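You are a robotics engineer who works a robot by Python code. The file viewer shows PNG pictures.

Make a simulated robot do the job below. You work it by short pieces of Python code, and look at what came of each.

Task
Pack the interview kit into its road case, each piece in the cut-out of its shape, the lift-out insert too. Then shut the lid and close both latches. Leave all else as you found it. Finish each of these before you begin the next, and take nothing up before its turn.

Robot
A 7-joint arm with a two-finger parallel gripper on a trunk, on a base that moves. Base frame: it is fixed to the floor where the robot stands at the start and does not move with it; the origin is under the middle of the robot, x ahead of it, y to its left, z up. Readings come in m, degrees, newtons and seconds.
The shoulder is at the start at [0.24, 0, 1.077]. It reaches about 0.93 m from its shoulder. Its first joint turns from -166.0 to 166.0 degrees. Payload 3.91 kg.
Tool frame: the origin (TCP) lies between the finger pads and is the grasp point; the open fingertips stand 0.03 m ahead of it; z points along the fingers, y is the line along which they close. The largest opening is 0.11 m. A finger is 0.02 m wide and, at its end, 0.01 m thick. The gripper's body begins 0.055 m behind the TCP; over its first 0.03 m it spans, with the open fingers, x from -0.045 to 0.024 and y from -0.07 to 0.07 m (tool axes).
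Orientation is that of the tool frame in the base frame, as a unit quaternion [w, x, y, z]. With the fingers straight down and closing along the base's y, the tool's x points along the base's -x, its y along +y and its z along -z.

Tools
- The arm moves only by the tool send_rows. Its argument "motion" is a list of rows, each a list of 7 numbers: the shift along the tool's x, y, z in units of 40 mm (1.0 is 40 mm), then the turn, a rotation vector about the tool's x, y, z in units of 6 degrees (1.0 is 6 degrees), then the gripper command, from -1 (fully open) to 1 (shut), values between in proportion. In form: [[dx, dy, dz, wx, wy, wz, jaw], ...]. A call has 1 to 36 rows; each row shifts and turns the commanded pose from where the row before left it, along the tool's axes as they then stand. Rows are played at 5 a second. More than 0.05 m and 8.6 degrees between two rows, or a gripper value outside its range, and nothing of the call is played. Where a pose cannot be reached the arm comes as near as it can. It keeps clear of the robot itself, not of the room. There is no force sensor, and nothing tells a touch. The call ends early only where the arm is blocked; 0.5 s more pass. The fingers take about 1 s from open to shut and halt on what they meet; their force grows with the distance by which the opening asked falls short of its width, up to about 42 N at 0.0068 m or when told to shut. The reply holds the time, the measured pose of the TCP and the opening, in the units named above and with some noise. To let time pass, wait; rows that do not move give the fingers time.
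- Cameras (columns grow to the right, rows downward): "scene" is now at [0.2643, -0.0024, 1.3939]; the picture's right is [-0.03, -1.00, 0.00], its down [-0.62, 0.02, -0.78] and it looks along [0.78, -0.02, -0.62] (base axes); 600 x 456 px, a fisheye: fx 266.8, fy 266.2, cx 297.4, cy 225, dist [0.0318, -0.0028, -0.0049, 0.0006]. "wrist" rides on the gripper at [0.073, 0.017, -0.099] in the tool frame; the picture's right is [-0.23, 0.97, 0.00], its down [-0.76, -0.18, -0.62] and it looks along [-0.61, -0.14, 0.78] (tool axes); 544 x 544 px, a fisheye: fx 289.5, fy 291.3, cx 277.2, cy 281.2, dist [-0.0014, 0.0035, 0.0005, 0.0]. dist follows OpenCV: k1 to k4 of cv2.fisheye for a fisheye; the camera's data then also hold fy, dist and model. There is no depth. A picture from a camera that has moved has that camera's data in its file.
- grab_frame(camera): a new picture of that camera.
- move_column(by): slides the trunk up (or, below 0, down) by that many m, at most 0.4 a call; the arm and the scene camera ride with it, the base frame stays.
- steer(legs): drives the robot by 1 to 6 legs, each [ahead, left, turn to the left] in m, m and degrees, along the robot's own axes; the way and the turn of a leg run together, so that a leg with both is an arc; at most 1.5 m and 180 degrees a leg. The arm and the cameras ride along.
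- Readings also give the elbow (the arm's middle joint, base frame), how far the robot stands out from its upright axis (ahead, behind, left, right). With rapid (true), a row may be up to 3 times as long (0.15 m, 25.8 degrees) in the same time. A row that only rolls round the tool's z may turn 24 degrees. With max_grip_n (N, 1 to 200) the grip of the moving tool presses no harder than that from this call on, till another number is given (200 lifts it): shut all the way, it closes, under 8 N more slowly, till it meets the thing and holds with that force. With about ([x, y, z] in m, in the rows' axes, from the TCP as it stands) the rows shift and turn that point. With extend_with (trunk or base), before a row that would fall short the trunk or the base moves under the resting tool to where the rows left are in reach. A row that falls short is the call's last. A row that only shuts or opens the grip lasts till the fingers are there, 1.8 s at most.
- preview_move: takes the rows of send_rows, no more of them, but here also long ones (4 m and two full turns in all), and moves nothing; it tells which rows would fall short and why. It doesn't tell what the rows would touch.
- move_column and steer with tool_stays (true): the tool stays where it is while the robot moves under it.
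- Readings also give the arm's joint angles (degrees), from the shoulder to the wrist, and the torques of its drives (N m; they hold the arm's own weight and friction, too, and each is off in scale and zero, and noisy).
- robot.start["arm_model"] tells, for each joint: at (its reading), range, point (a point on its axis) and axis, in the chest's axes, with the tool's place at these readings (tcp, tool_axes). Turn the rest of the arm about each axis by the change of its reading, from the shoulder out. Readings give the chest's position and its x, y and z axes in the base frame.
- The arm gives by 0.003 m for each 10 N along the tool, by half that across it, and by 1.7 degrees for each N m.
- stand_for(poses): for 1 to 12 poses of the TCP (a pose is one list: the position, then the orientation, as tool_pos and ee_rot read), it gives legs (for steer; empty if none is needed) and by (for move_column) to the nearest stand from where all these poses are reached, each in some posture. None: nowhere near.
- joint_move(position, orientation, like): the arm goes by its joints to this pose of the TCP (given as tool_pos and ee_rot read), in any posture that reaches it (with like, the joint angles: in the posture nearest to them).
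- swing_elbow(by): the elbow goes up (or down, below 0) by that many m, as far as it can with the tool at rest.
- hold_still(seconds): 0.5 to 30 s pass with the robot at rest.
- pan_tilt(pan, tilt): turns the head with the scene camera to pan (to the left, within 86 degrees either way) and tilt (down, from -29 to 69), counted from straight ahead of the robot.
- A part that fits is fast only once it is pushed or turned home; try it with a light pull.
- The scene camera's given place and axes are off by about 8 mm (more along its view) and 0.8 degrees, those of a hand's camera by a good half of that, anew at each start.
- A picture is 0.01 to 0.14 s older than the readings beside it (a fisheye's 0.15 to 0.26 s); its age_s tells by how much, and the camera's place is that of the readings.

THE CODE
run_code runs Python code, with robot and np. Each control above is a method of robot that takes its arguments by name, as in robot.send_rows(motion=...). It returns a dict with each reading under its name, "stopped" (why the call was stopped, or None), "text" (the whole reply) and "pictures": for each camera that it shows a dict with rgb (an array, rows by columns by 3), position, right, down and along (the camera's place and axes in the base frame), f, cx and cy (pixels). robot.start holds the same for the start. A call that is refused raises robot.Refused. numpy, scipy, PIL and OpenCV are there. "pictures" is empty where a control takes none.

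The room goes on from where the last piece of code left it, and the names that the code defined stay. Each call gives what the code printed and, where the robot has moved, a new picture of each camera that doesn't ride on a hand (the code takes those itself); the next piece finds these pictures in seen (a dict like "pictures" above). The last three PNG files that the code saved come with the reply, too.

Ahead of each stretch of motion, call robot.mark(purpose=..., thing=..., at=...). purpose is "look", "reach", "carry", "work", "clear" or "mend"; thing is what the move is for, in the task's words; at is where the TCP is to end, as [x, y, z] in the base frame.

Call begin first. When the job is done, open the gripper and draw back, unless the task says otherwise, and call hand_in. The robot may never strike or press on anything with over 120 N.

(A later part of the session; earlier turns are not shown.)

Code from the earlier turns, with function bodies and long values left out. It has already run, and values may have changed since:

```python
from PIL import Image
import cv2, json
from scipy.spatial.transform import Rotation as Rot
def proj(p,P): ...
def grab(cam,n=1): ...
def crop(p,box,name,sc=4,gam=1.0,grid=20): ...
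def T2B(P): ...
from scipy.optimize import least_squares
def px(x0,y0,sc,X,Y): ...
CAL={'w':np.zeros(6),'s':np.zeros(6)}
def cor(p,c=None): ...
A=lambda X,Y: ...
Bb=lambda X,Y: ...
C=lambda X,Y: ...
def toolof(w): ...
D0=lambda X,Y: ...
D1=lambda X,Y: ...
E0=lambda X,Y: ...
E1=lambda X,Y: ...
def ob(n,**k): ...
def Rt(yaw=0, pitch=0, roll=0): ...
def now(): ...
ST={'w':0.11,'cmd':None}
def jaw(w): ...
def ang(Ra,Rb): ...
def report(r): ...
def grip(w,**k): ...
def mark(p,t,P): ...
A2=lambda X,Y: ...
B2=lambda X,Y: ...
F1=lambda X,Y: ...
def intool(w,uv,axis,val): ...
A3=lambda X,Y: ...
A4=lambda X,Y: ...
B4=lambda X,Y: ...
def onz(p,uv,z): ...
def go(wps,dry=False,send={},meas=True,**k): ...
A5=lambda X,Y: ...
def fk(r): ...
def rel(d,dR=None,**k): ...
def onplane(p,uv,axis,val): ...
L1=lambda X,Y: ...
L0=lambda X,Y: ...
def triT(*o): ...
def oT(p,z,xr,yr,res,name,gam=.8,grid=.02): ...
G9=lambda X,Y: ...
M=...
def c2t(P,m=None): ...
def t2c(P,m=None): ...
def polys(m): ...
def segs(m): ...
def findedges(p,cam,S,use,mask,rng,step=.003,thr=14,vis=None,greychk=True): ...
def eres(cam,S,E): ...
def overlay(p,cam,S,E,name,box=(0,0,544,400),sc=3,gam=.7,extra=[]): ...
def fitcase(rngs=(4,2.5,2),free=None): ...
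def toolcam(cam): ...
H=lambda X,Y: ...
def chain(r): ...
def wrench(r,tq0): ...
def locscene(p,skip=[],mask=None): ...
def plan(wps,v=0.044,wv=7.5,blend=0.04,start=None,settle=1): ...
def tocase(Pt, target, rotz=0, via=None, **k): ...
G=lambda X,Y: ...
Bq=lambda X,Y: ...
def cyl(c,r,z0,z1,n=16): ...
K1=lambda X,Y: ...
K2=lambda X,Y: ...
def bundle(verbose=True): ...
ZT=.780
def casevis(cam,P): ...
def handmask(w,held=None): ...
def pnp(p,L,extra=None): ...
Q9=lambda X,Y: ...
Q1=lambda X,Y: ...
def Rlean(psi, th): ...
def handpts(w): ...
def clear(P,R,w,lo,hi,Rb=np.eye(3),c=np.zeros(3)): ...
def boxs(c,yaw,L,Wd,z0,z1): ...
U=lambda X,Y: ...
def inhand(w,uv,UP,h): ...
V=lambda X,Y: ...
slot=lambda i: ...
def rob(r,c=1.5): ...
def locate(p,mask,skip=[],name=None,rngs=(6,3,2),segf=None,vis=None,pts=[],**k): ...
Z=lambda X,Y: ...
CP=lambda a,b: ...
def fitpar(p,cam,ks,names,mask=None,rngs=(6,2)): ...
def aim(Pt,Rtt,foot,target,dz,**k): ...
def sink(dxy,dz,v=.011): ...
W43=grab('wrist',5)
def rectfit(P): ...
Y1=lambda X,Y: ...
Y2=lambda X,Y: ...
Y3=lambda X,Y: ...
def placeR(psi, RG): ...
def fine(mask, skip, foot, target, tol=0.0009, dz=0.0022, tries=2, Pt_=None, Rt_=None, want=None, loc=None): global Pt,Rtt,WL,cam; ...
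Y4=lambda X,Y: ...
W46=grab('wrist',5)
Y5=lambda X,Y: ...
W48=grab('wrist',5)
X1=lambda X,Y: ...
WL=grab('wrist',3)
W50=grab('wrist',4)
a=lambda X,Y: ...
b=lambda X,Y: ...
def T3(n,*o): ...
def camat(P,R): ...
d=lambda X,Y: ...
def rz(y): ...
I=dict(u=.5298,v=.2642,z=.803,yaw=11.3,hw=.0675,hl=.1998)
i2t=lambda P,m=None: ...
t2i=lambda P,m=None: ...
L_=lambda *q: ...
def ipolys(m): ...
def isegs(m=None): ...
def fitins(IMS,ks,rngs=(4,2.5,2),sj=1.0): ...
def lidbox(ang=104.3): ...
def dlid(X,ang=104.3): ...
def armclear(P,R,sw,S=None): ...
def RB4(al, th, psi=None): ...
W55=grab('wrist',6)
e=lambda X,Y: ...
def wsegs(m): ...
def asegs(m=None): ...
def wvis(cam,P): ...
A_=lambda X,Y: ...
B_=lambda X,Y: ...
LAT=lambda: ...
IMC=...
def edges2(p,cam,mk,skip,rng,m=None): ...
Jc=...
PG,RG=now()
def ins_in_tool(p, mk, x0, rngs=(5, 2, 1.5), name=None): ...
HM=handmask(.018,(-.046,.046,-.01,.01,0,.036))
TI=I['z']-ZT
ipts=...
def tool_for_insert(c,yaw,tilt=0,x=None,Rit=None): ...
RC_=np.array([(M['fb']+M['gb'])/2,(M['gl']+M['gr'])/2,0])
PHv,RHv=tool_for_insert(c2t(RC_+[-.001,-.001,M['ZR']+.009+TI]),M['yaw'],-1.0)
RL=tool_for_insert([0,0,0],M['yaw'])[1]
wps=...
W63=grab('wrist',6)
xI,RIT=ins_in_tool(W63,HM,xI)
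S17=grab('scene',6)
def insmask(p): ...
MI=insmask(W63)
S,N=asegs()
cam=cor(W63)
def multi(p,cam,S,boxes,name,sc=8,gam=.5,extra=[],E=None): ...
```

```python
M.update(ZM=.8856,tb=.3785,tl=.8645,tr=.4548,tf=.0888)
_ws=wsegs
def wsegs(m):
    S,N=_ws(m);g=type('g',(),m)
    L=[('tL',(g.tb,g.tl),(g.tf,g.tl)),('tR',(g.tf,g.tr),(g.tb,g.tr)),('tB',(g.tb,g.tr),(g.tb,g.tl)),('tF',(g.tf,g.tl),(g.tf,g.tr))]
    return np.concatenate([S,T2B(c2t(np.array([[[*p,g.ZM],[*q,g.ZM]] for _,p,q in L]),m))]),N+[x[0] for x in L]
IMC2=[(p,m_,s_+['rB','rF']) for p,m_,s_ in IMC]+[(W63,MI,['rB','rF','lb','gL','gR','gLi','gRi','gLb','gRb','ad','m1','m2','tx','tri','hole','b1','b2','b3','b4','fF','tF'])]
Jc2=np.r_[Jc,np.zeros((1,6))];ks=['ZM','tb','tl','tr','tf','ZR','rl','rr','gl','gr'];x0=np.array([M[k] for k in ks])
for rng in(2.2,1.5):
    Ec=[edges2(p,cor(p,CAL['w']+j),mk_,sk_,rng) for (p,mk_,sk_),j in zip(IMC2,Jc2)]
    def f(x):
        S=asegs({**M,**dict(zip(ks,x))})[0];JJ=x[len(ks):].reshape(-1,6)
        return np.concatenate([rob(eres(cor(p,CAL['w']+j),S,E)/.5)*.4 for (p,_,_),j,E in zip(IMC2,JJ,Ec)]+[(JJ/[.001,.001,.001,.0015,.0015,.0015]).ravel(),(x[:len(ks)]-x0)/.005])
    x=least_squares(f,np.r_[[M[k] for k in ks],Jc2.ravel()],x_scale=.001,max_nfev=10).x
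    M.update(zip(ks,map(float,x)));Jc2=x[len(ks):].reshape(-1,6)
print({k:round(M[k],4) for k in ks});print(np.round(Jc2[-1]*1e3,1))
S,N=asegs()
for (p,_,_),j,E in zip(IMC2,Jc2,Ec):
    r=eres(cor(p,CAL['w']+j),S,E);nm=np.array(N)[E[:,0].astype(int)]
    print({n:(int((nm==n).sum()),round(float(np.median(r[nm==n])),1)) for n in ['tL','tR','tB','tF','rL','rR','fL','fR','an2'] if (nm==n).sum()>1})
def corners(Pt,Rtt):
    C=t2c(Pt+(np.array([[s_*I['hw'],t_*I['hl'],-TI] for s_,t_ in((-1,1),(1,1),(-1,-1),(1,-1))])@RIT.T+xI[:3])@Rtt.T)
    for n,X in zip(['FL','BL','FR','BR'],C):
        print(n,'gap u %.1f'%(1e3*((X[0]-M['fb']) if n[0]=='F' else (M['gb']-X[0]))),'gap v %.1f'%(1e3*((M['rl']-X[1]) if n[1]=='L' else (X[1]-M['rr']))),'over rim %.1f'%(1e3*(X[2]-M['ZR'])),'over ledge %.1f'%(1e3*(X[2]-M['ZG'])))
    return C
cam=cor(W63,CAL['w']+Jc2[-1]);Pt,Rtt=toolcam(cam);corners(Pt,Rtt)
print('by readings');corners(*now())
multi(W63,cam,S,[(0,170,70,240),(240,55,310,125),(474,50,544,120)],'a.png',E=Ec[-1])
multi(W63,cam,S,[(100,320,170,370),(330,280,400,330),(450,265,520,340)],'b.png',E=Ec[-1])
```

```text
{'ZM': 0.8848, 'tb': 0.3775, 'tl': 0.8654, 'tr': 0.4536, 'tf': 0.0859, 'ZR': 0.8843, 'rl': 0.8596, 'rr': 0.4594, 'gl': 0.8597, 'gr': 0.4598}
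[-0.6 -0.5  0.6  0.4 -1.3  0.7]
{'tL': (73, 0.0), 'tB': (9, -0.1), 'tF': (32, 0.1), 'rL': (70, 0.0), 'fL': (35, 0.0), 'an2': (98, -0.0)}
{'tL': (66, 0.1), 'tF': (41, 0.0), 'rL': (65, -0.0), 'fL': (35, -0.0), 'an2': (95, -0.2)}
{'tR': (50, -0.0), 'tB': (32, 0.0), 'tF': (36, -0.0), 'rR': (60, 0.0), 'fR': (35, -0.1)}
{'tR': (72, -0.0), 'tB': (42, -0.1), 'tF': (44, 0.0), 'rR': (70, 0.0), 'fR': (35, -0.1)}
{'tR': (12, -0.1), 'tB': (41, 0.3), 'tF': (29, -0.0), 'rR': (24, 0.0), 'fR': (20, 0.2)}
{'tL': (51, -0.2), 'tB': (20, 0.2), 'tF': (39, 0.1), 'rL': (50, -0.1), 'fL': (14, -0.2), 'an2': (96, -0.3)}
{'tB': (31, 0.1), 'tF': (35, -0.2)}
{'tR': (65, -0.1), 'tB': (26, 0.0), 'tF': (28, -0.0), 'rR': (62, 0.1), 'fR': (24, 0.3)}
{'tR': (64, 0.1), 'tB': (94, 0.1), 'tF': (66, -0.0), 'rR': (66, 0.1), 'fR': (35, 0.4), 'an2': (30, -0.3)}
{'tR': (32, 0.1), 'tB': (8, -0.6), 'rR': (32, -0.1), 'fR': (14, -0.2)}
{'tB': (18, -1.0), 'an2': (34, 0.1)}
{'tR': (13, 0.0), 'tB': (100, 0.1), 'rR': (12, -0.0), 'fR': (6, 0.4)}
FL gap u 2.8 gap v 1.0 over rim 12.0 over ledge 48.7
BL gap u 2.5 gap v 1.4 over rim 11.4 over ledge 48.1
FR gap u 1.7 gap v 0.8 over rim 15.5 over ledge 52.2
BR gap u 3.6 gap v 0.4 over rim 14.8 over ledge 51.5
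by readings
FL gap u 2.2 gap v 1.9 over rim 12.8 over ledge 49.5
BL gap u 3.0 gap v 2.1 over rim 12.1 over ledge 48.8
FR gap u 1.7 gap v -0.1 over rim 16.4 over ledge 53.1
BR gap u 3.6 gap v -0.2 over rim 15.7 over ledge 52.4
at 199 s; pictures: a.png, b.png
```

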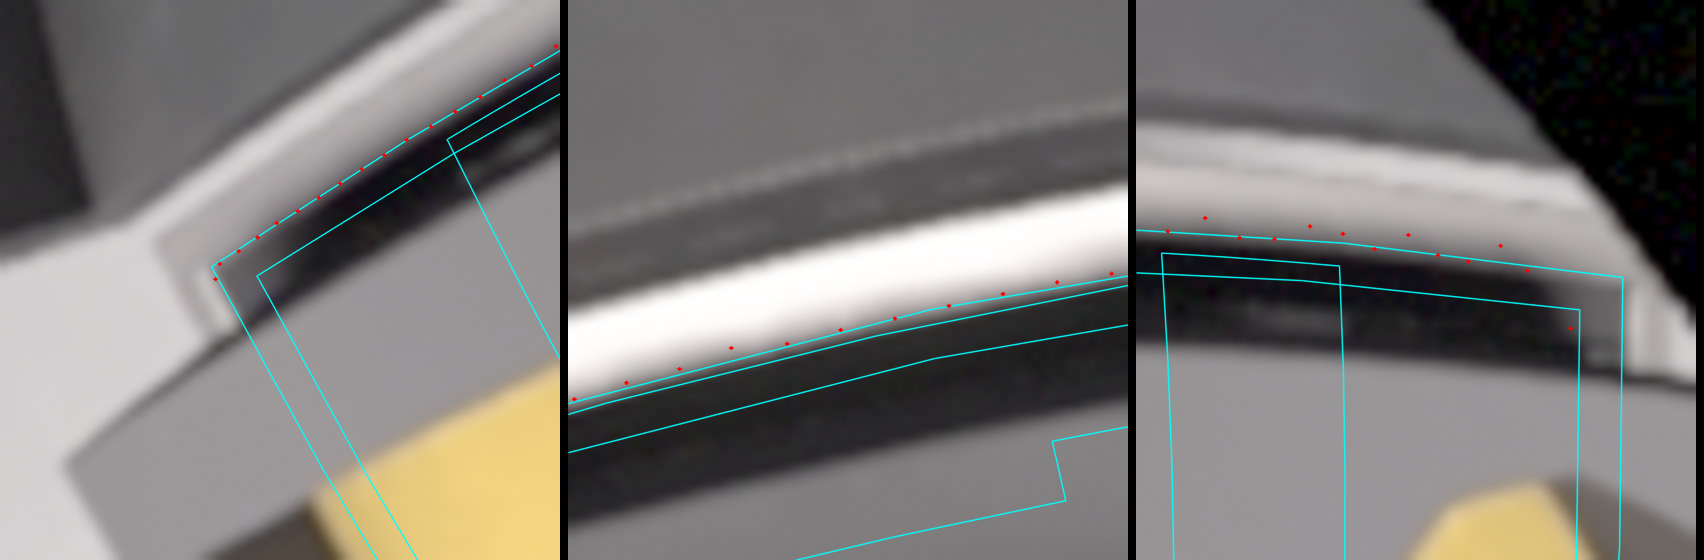

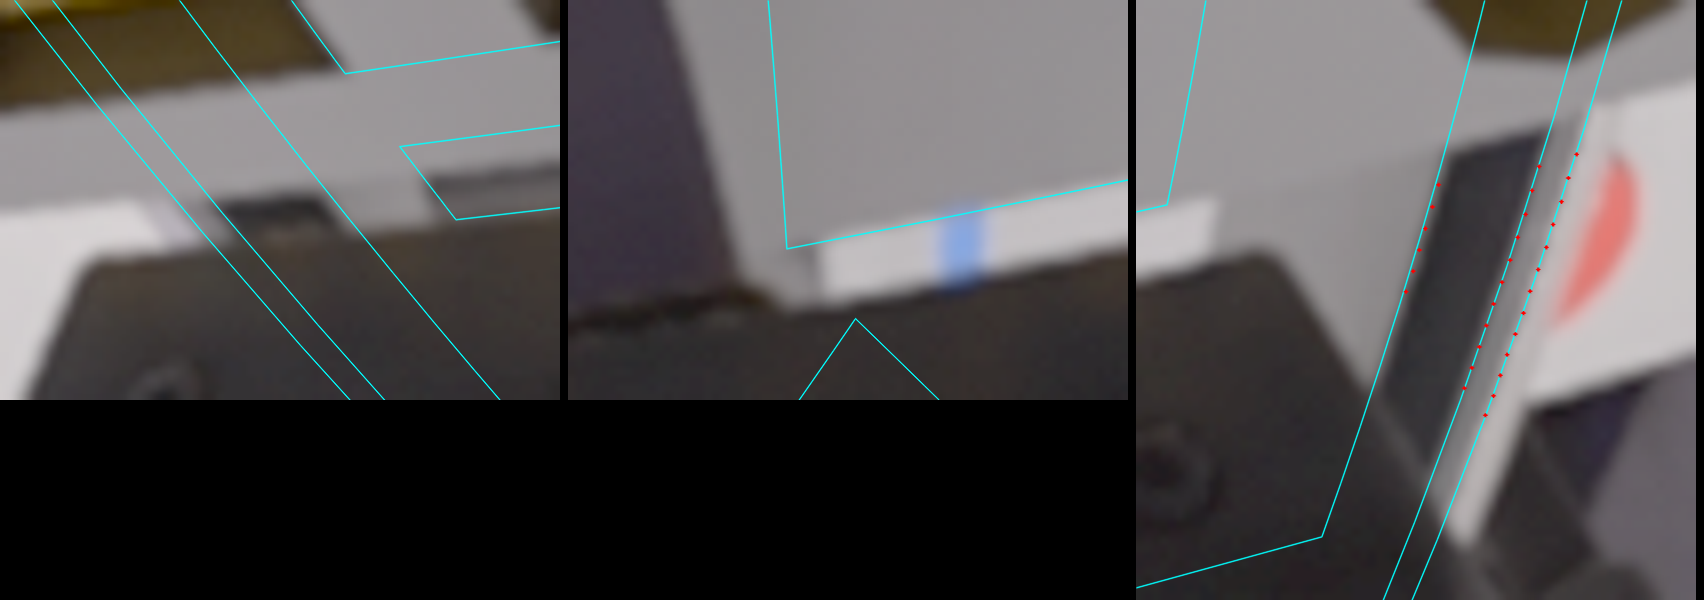

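```python
SKI=['rB','rF','lb','gL','gR','gLi','gRi','gLb','gRb','ad','m1','m2','tx','tri','hole','b1','b2','b3','b4','fF','tF']
def loc2(p,mk,skip,rngs=(4,2.5,1.5),name=None,**k):
    j=np.zeros(6);S,N=asegs()
    for rng in rngs:
        E=edges2(p,cor(p,CAL['w']+j),mk,skip,rng)
        j=least_squares(lambda j:np.r_[rob(eres(cor(p,CAL['w']+j),S,E)/.5)*.4,j/[.001,.001,.001,.0015,.0015,.0015]],j,x_scale=.001).x
    cam=cor(p,CAL['w']+j);P,R=toolcam(cam);print('loc n',len(E),'mad %.2f'%np.median(abs(eres(cam,S,E))),'jit',np.round(j*1e3,1))
    if name:overlay(p,cam,S,E,name,**k)
    return P,R,cam
def ins_target(da,db,zb,tilt):
    # bottom centre at the recess centre + (da,db), height zb
    Rw=rz(M['yaw'])@Rot.from_euler('x',tilt,degrees=True).as_matrix();top=c2t(RC_+[da,db,zb])+Rw@[0,0,TI]
    return tool_for_insert(top,M['yaw'],tilt)
def ins_go(ts,v=.005):
    Pn,Rn=now();dR=Rn@Rtt.T
    return go([(Pn+(P_-Pt),dR@R_) for P_,R_ in [ins_target(*t_) for t_ in ts]],v=v,blend=.001)
def ins_look():
    global Pt,Rtt,cam,WL,xI,RIT
    WL=grab('wrist',5);xI,RIT=ins_in_tool(WL,HM,xI,rngs=(3,1.5));Pt,Rtt,cam=loc2(WL,insmask(WL),SKI);corners(Pt,Rtt)
RC_=np.array([(M['fb']+M['gb'])/2,(M['rl']+M['rr'])/2,0])
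ins_go([(-.0005,-.0012,M['ZR']+.008,-1.3),(-.0005,-.0012,M['ZR']+.001,-1.3)])
ins_look()
```

```text
t 200.2 stop None T [0.3049 0.6583 0.9462] w 0.0178 err mm [-0.1  0.2  1.6] deg [-0.43 -0.06 -0.11]
  q [-84.9, 93.4, 82.9, 90.4, 84.9, 96.6, -6.7] tq [1.63, 22.1, -12.46, 0.19, 0.15, -0.15, -0.16] elb [-0.0559  0.6695  1.1022] chest z 1.0782
insert in tool mm [-1.9 -1.2 33.8] deg [-0.03 -0.32  0.05] n 519 mad 0.11
loc n 135 mad 0.07 jit [-0.1 -0.1  1.  -0.  -0.6  0.7]
FL gap u 1.7 gap v 2.8 over rim -3.6 over ledge 33.2
BL gap u 3.6 gap v 3.0 over rim -3.5 over ledge 33.2
FR gap u 1.0 gap v -0.8 over rim 8.7 over ledge 45.4
BR gap u 4.2 gap v -1.0 over rim 8.8 over ledge 45.5
at 200 s; pictures: scene
```

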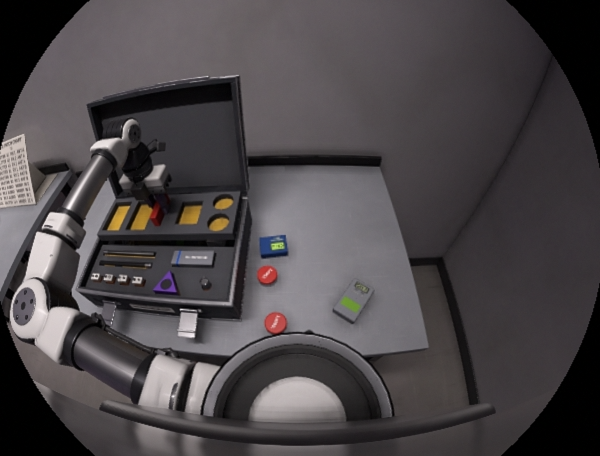

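```python
ins_go([(.0002,.0006,M['ZR']-.0012,-1.1)])
ins_look()
S18=grab('scene',8);crop(S18,(200,170,260,270),'a.png',12,.5)
```

```text
t 200.8 stop None T [0.3059 0.6602 0.9421] w 0.0178 err mm [-0.5  0.1 -0.3] deg [-0.14  0.09 -0.04]
  q [-84.7, 93.4, 83.4, 90.2, 85.5, 96.3, -6.8] tq [1.99, 23.16, -12.62, 0.37, 0.14, -0.55, -0.32] elb [-0.0546  0.6683  1.1009] chest z 1.0782
insert in tool mm [-1.9 -1.2 33.8] deg [-0.04 -0.32  0.05] n 522 mad 0.10
loc n 142 mad 0.13 jit [-0.  -0.1  0.9  0.1  1.7 -2.4]
FL gap u 1.6 gap v 1.0 over rim -5.7 over ledge 31.0
BL gap u 3.6 gap v 0.5 over rim -5.9 over ledge 30.8
FR gap u 2.9 gap v 1.0 over rim 2.9 over ledge 39.6
BR gap u 2.4 gap v 1.4 over rim 2.7 over ledge 39.4
at 201 s; pictures: scene, a.png
```

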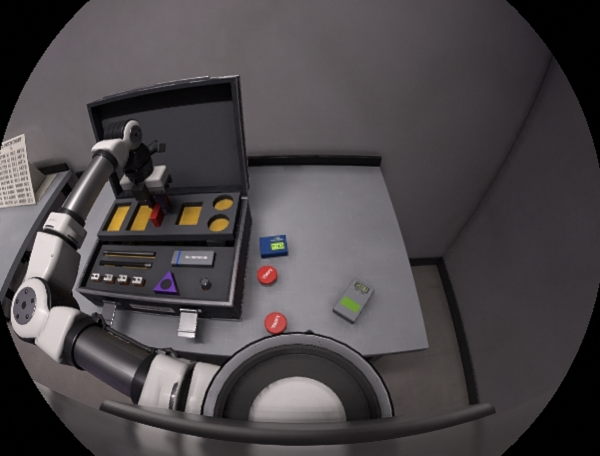

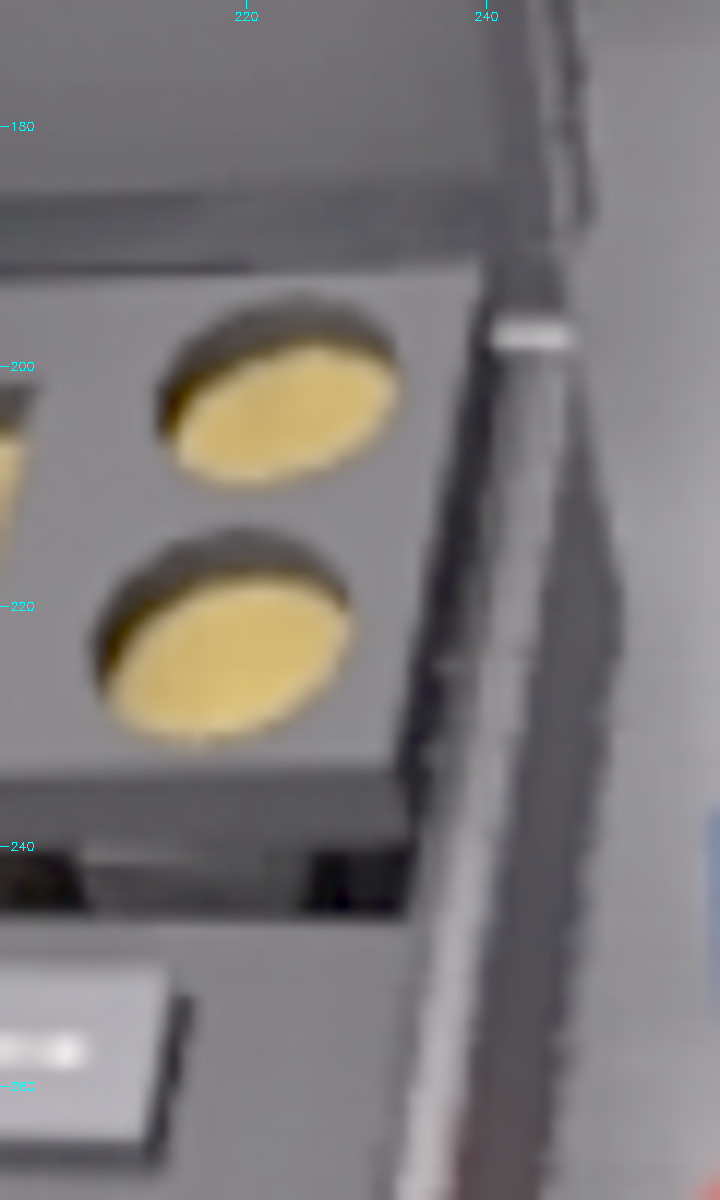

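```python
ins_go([(.0004,.0003,M['ZR']-.007,-0.9),(.0005,.0001,M['ZF']+.004,-0.2)])
ins_look()
```

```text
t 202.2 stop None T [0.3057 0.6593 0.9277] w 0.0178 err mm [-0.9  0.2 -1.1] deg [ 0.07 -0.08  0.18]
  q [-84.9, 92.6, 84.6, 91.4, 87.2, 94.9, -7.5] tq [2.13, 21.71, -13.22, 0.14, 0.25, -1.25, -0.17] elb [-0.0574  0.6707  1.0984] chest z 1.0782
insert in tool mm [-1.9 -1.1 33.7] deg [-0.   -0.36  0.05] n 520 mad 0.17
loc n 149 mad 0.05 jit [ 0.1 -0.1 -0.1  0.  -0.1  0.5]
FL gap u 2.9 gap v 0.6 over rim -15.5 over ledge 21.2
BL gap u 2.4 gap v 0.6 over rim -15.4 over ledge 21.3
FR gap u 2.8 gap v 1.3 over rim -14.7 over ledge 22.0
BR gap u 2.5 gap v 1.3 over rim -14.6 over ledge 22.1
at 202 s; pictures: scene
```

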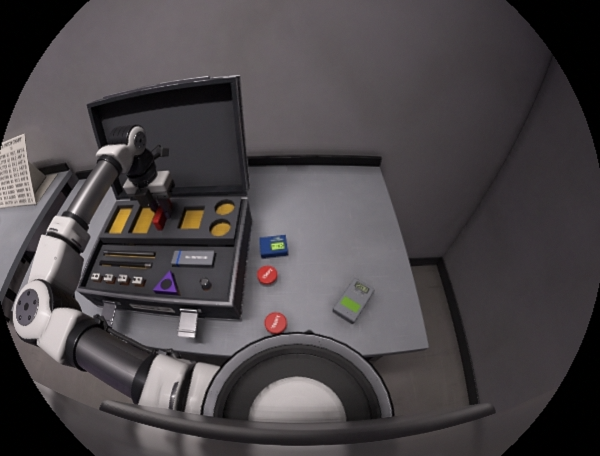

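```python
ins_go([(.0004,-.0003,M['ZF']-.004,0),(.0003,-.0003,M['ZG']+.0008,0)],v=.006)
ins_look()
crop(WL,(0,0,544,400),'a.png',3,.55)
```

```text
t 203.8 stop None T [0.3062 0.6585 0.9081] w 0.0178 err mm [ 0.4 -0.   1.2] deg [-0.13  0.05 -0.07]
  q [-84.9, 91.1, 85.5, 91.7, 88.8, 94.2, -7.5] tq [3.12, 22.14, -12.57, 1.0, 0.24, -1.04, -0.12] elb [-0.0553  0.6702  1.0808] chest z 1.0746
insert in tool mm [-2.2 -1.1 33.8] deg [ 0.02 -0.26  0.  ] n 510 mad 0.43
loc n 206 mad 0.07 jit [-0.7 -0.1  0.8 -0.2 -0.5 -0.5]
FL gap u 2.5 gap v 0.5 over rim -35.7 over ledge 1.0
BL gap u 2.8 gap v 0.4 over rim -35.5 over ledge 1.2
FR gap u 2.6 gap v 1.4 over rim -35.3 over ledge 1.5
BR gap u 2.7 gap v 1.4 over rim -35.1 over ledge 1.6
at 204 s; pictures: scene, a.png
```

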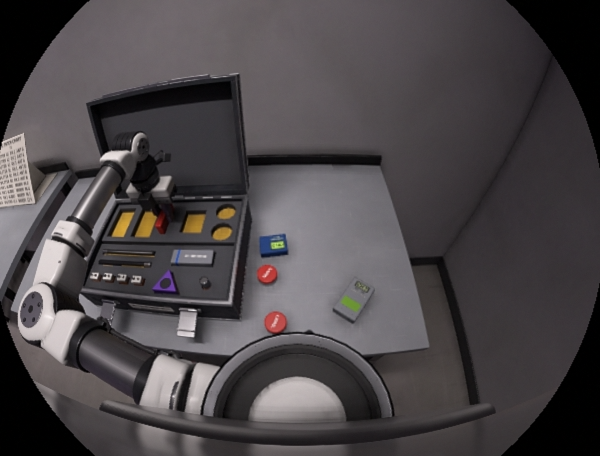

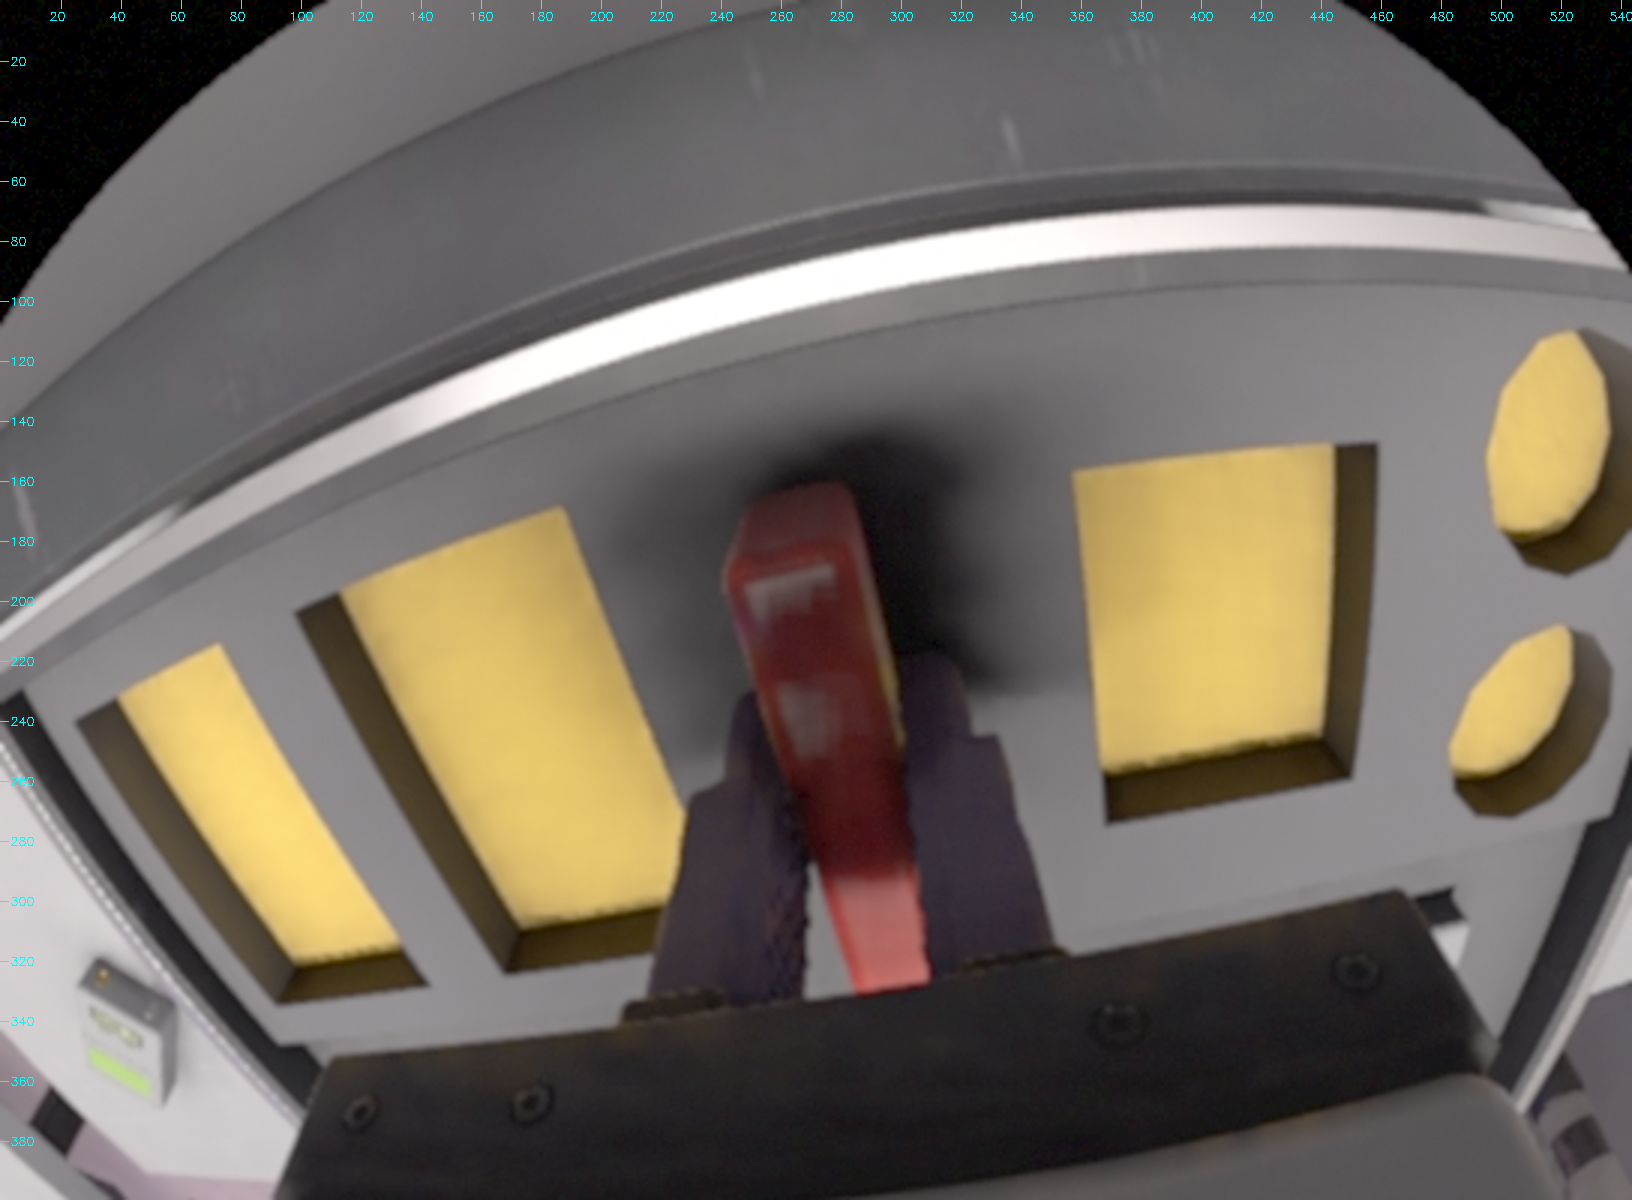

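```python
S19=grab('scene',8)
crop(S19,(240,220,390,345),'a.png',10,.65,grid=10)
crop(W43,(0,0,544,400),'b.png',3,.65)
crop(W48,(0,0,544,400),'c.png',3,.65)
```

```text
at 204 s; pictures: a.png, b.png, c.png
```

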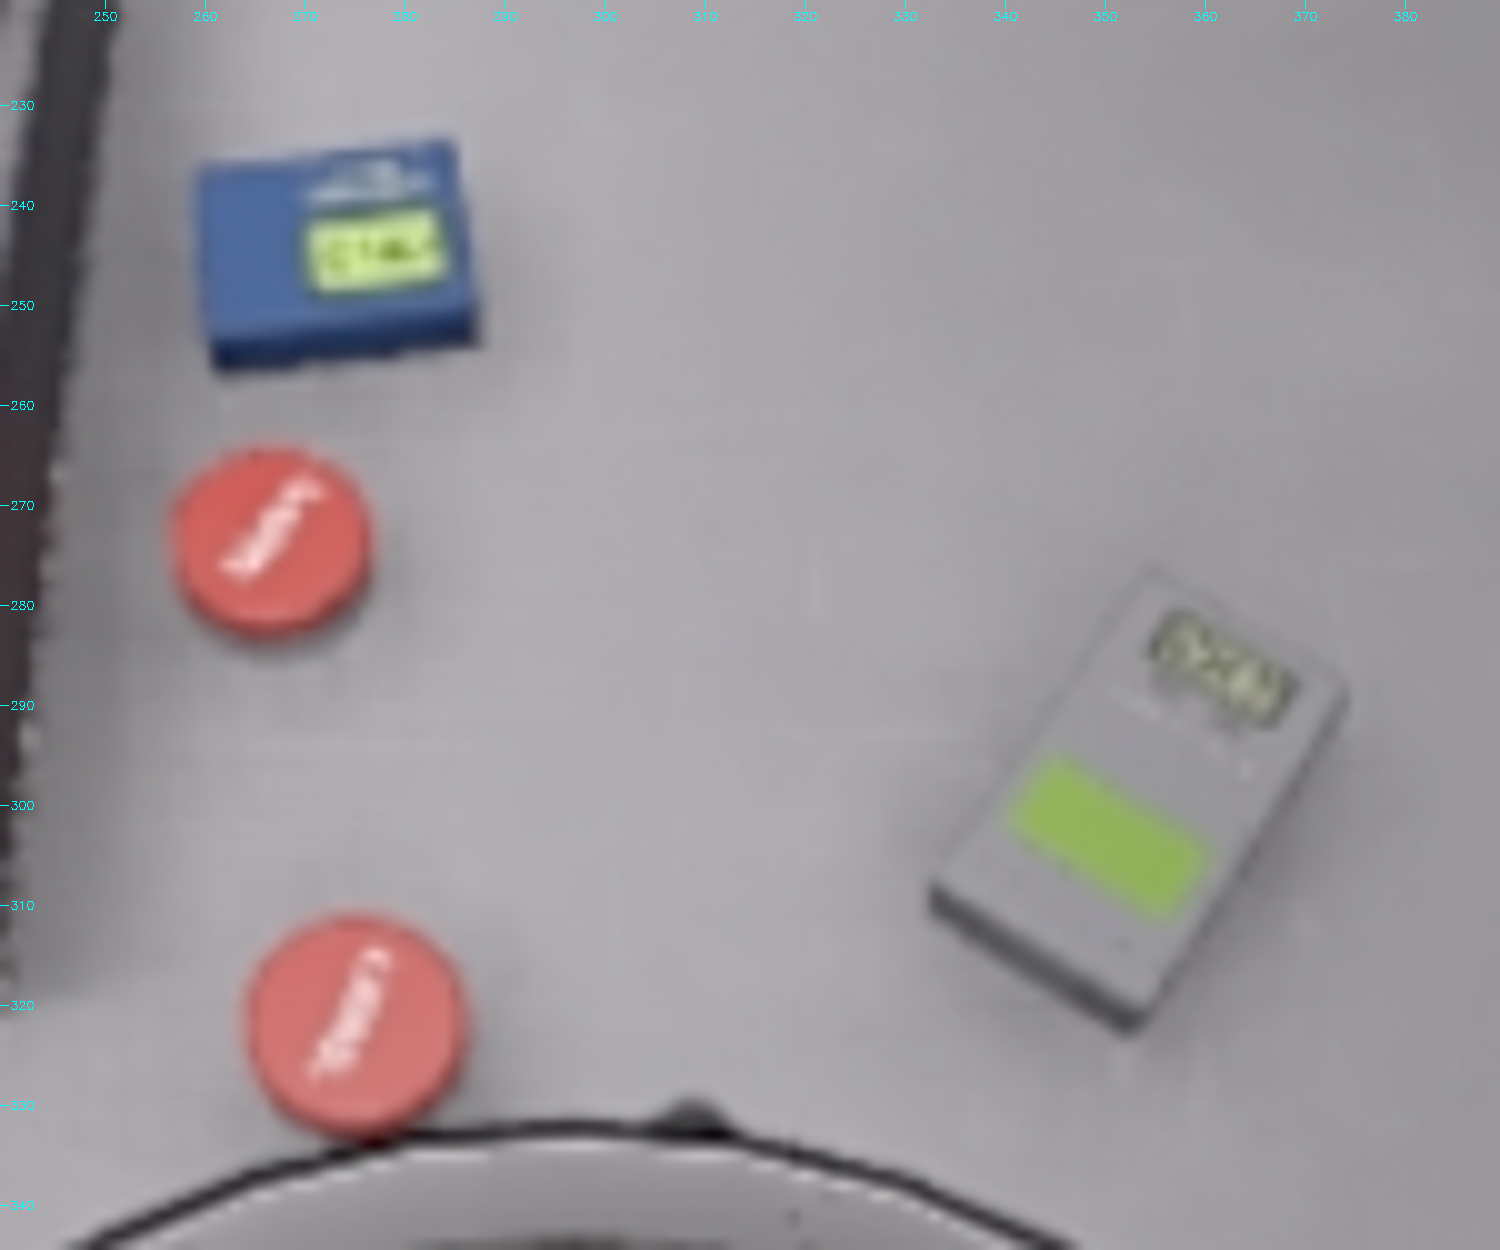

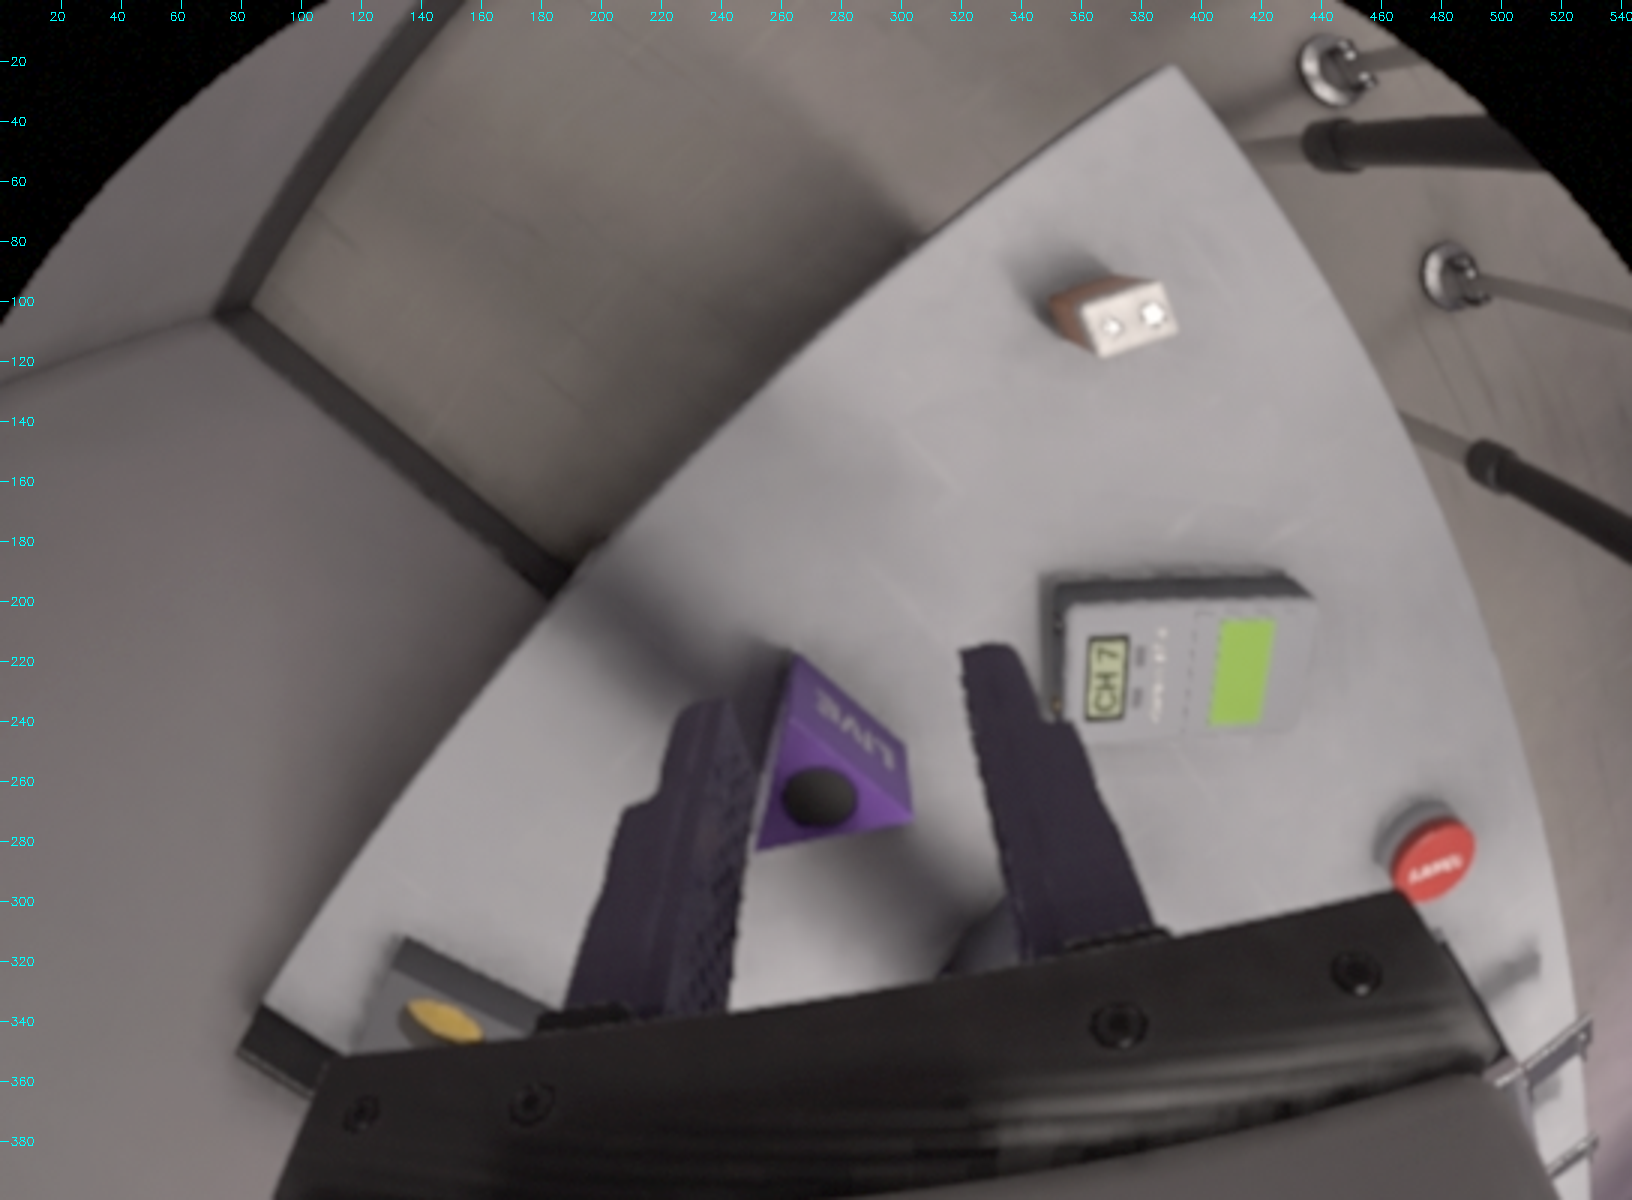

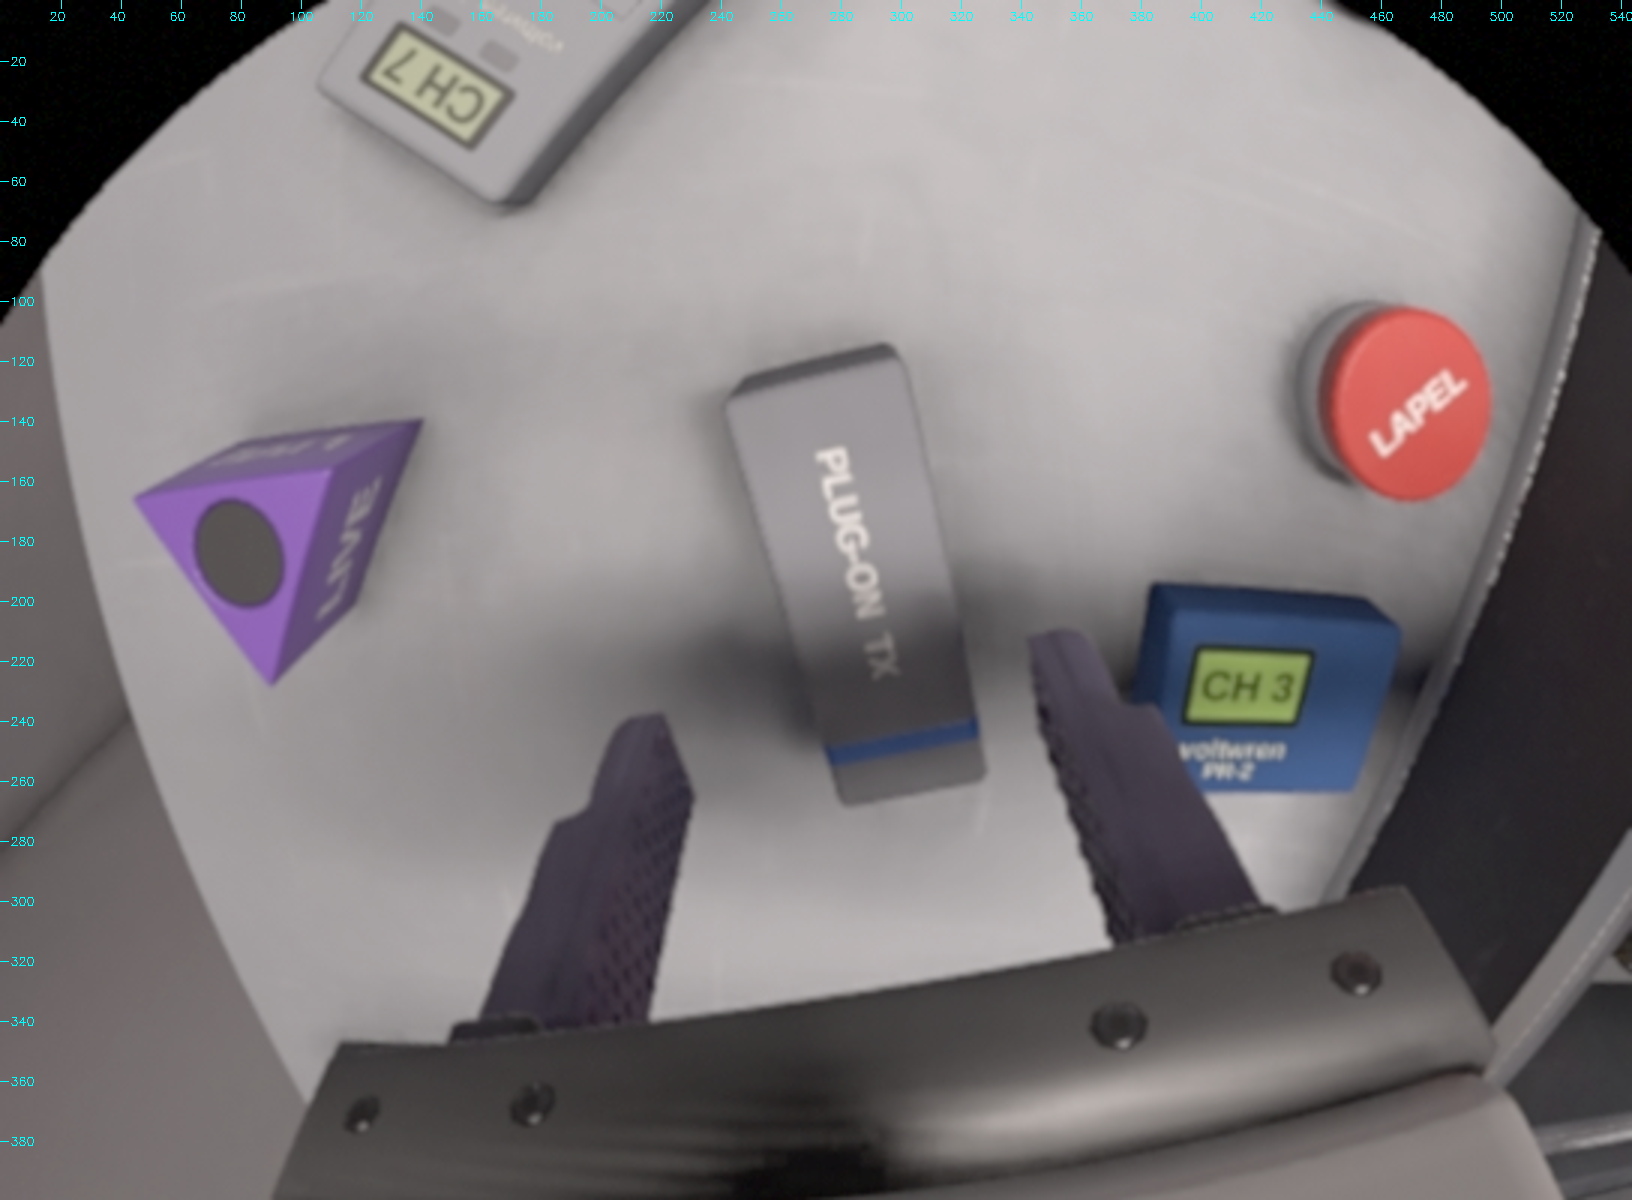

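```python
a=lambda X,Y:px(240,220,10,X,Y)
print('rx bottom',onz(W48,H(1152,582),ZT),onz(W48,H(1367,597),ZT),onz(W55,H(232,1267),ZT),onz(W55,H(201,1068),ZT))
T3('rx FL top',(W48,H(1402,627)),(S19,a(203,342)),(W55,H(82,1075)))
T3('rx BL top',(W48,H(1352,792)),(S19,a(195,165)),(W55,H(160,1068)))
T3('rx FR top',(W48,H(1176,620)),(S19,a(477,312)),(W55,H(110,1268)))
T3('rx BR top',(S19,a(455,137)),(W55,H(190,1279)))
T3('tinB',(W48,H(1413,403)),(S19,a(272,535)))
T3('tinA',(W43,H(1437,862)),(S19,a(355,1020)),(W46,H(1553,997)))
for q in [(1335,403),(1492,403),(1410,308),(1410,500)]:print(onz(W48,H(*q),.803))
T3('bp far-left',(W48,H(503,208)),(S19,a(1150,565)),(W50,H(1215,752)))
T3('bp far-right',(W48,H(313,85)),(S19,a(1348,682)),(W50,H(1325,593)),(W43,H(1066,603)))
T3('bp near-right',(S19,a(1142,1020)),(W50,H(1512,750)),(W43,H(1318,597)))
print(onz(S19,a(930,880),.805), onz(W50,H(1290,563),ZT))
```

```text
rx bottom [0.2644 0.3428 0.78  ] [0.2541 0.4122 0.78  ] [0.3173 0.3493 0.78  ] [0.3069 0.4185 0.78  ]
rx FL top [0.2547 0.4115 0.8016] [[-0.2, 1.2], [0.0, 0.4], [-0.2, -0.1]]
rx BL top [0.31  0.419 0.802] [[-1.2, 2.0], [-0.3, 0.7], [-0.6, -0.0]]
rx FR top [0.2656 0.3416 0.8018] [[-1.1, -0.5], [-0.1, -0.2], [-0.3, -0.4]]
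rx BR top [0.3207 0.3492 0.8026] [[-0.3, 0.1], [0.2, 0.9]]
tinB [0.1961 0.3887 0.8055] [[1.0, 1.8], [0.4, 0.5]]
tinA [0.0741 0.3645 0.7998] [[-1.2, 0.6], [0.2, 0.8], [0.3, 0.7]]
[0.2022 0.3672 0.803 ]
[0.1867 0.414  0.803 ]
[0.1729 0.381  0.803 ]
[0.2192 0.3975 0.803 ]
bp far-left [0.1835 0.1761 0.8045] [[-4.8, -2.7], [0.2, 1.3], [-5.8, 4.4]]
bp far-right [0.151  0.1305 0.8045] [[-1.5, 1.2], [0.4, 0.9], [-1.3, 0.0], [0.7, 1.6]]
bp near-right [0.0717 0.1893 0.8027] [[0.2, 0.1], [-0.5, -0.0], [0.3, 0.3]]
[0.1069 0.2357 0.805 ] [0.1477 0.1325 0.78  ]
at 204 s; pictures: none, as the robot has not moved
```

```python
P,R=now()
RR=Rt(98.8);PRX=np.array([.2881,.3785,.8215])
wps=[(P+[-.004,0,.035],R,.034),(np.array([.28,.63,.962]),R,.05),(np.array([.278,.40,.955]),Rt(112),.074),(PRX+[0,0,.06],RR,.074),(PRX+[0,0,.025],RR,.074),(PRX,RR,.074)]
go(wps,dry=True,blend=.035)
def caseclear(P,R,w):
    X=handpts(w)@R.T+P;return np.linalg.norm(np.maximum(np.maximum(np.array([.078,.447,.7])-X,X-np.array([.386,.875,.886])),0),axis=1).min(),dlid(X).min()
print(np.round([caseclear(Pk,Rk,.074) for Pk,Rk in ST['poses']],3).T)
mark('clear','lift-out insert',P+[0,0,.04])
grip(.034)
W64=grab('wrist',5)
mark('reach','receiver',PRX)
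go(wps,blend=.035)
W65=grab('wrist',4);crop(W65,(120,80,440,360),'a.png',4,.6)
S20=grab('scene',6);crop(S20,(70,160,290,320),'b.png',6,.7)
```

```text
17 every row is in reach
[[0.018 0.042 0.045 0.044 0.044 0.043 0.042 0.041 0.041 0.04  0.037 0.034 0.049 0.022 0.016 0.016]
 [0.023 0.047 0.052 0.054 0.057 0.062 0.068 0.078 0.075 0.072 0.076 0.073 0.066 0.057 0.055 0.055]]
t 204.7 stop None T [0.3068 0.6574 0.9069] w 0.0338 err mm [ 0.9 -1.1  0.1] deg [ 0.36  0.1  -0.1 ]
  q [-84.8, 91.2, 85.7, 91.9, 89.1, 94.1, -7.8] tq [1.33, 22.4, -12.42, 0.97, 0.23, -0.14, -0.18] elb [-0.0539  0.6717  1.0851] chest z 1.0745
t 208.3 stop None T [0.2873 0.3792 0.821 ] w 0.0736 err mm [-0.8  0.7 -0.5] deg [0.03 0.02 0.15]
  q [-69.9, 82.9, 95.1, 120.1, 98.9, 89.1, 30.2] tq [1.83, 17.08, -11.5, 2.31, 0.18, -0.13, -0.19] elb [0.0324 0.6378 1.0377] chest z 1.0847
at 208 s; pictures: scene, a.png, b.png
```

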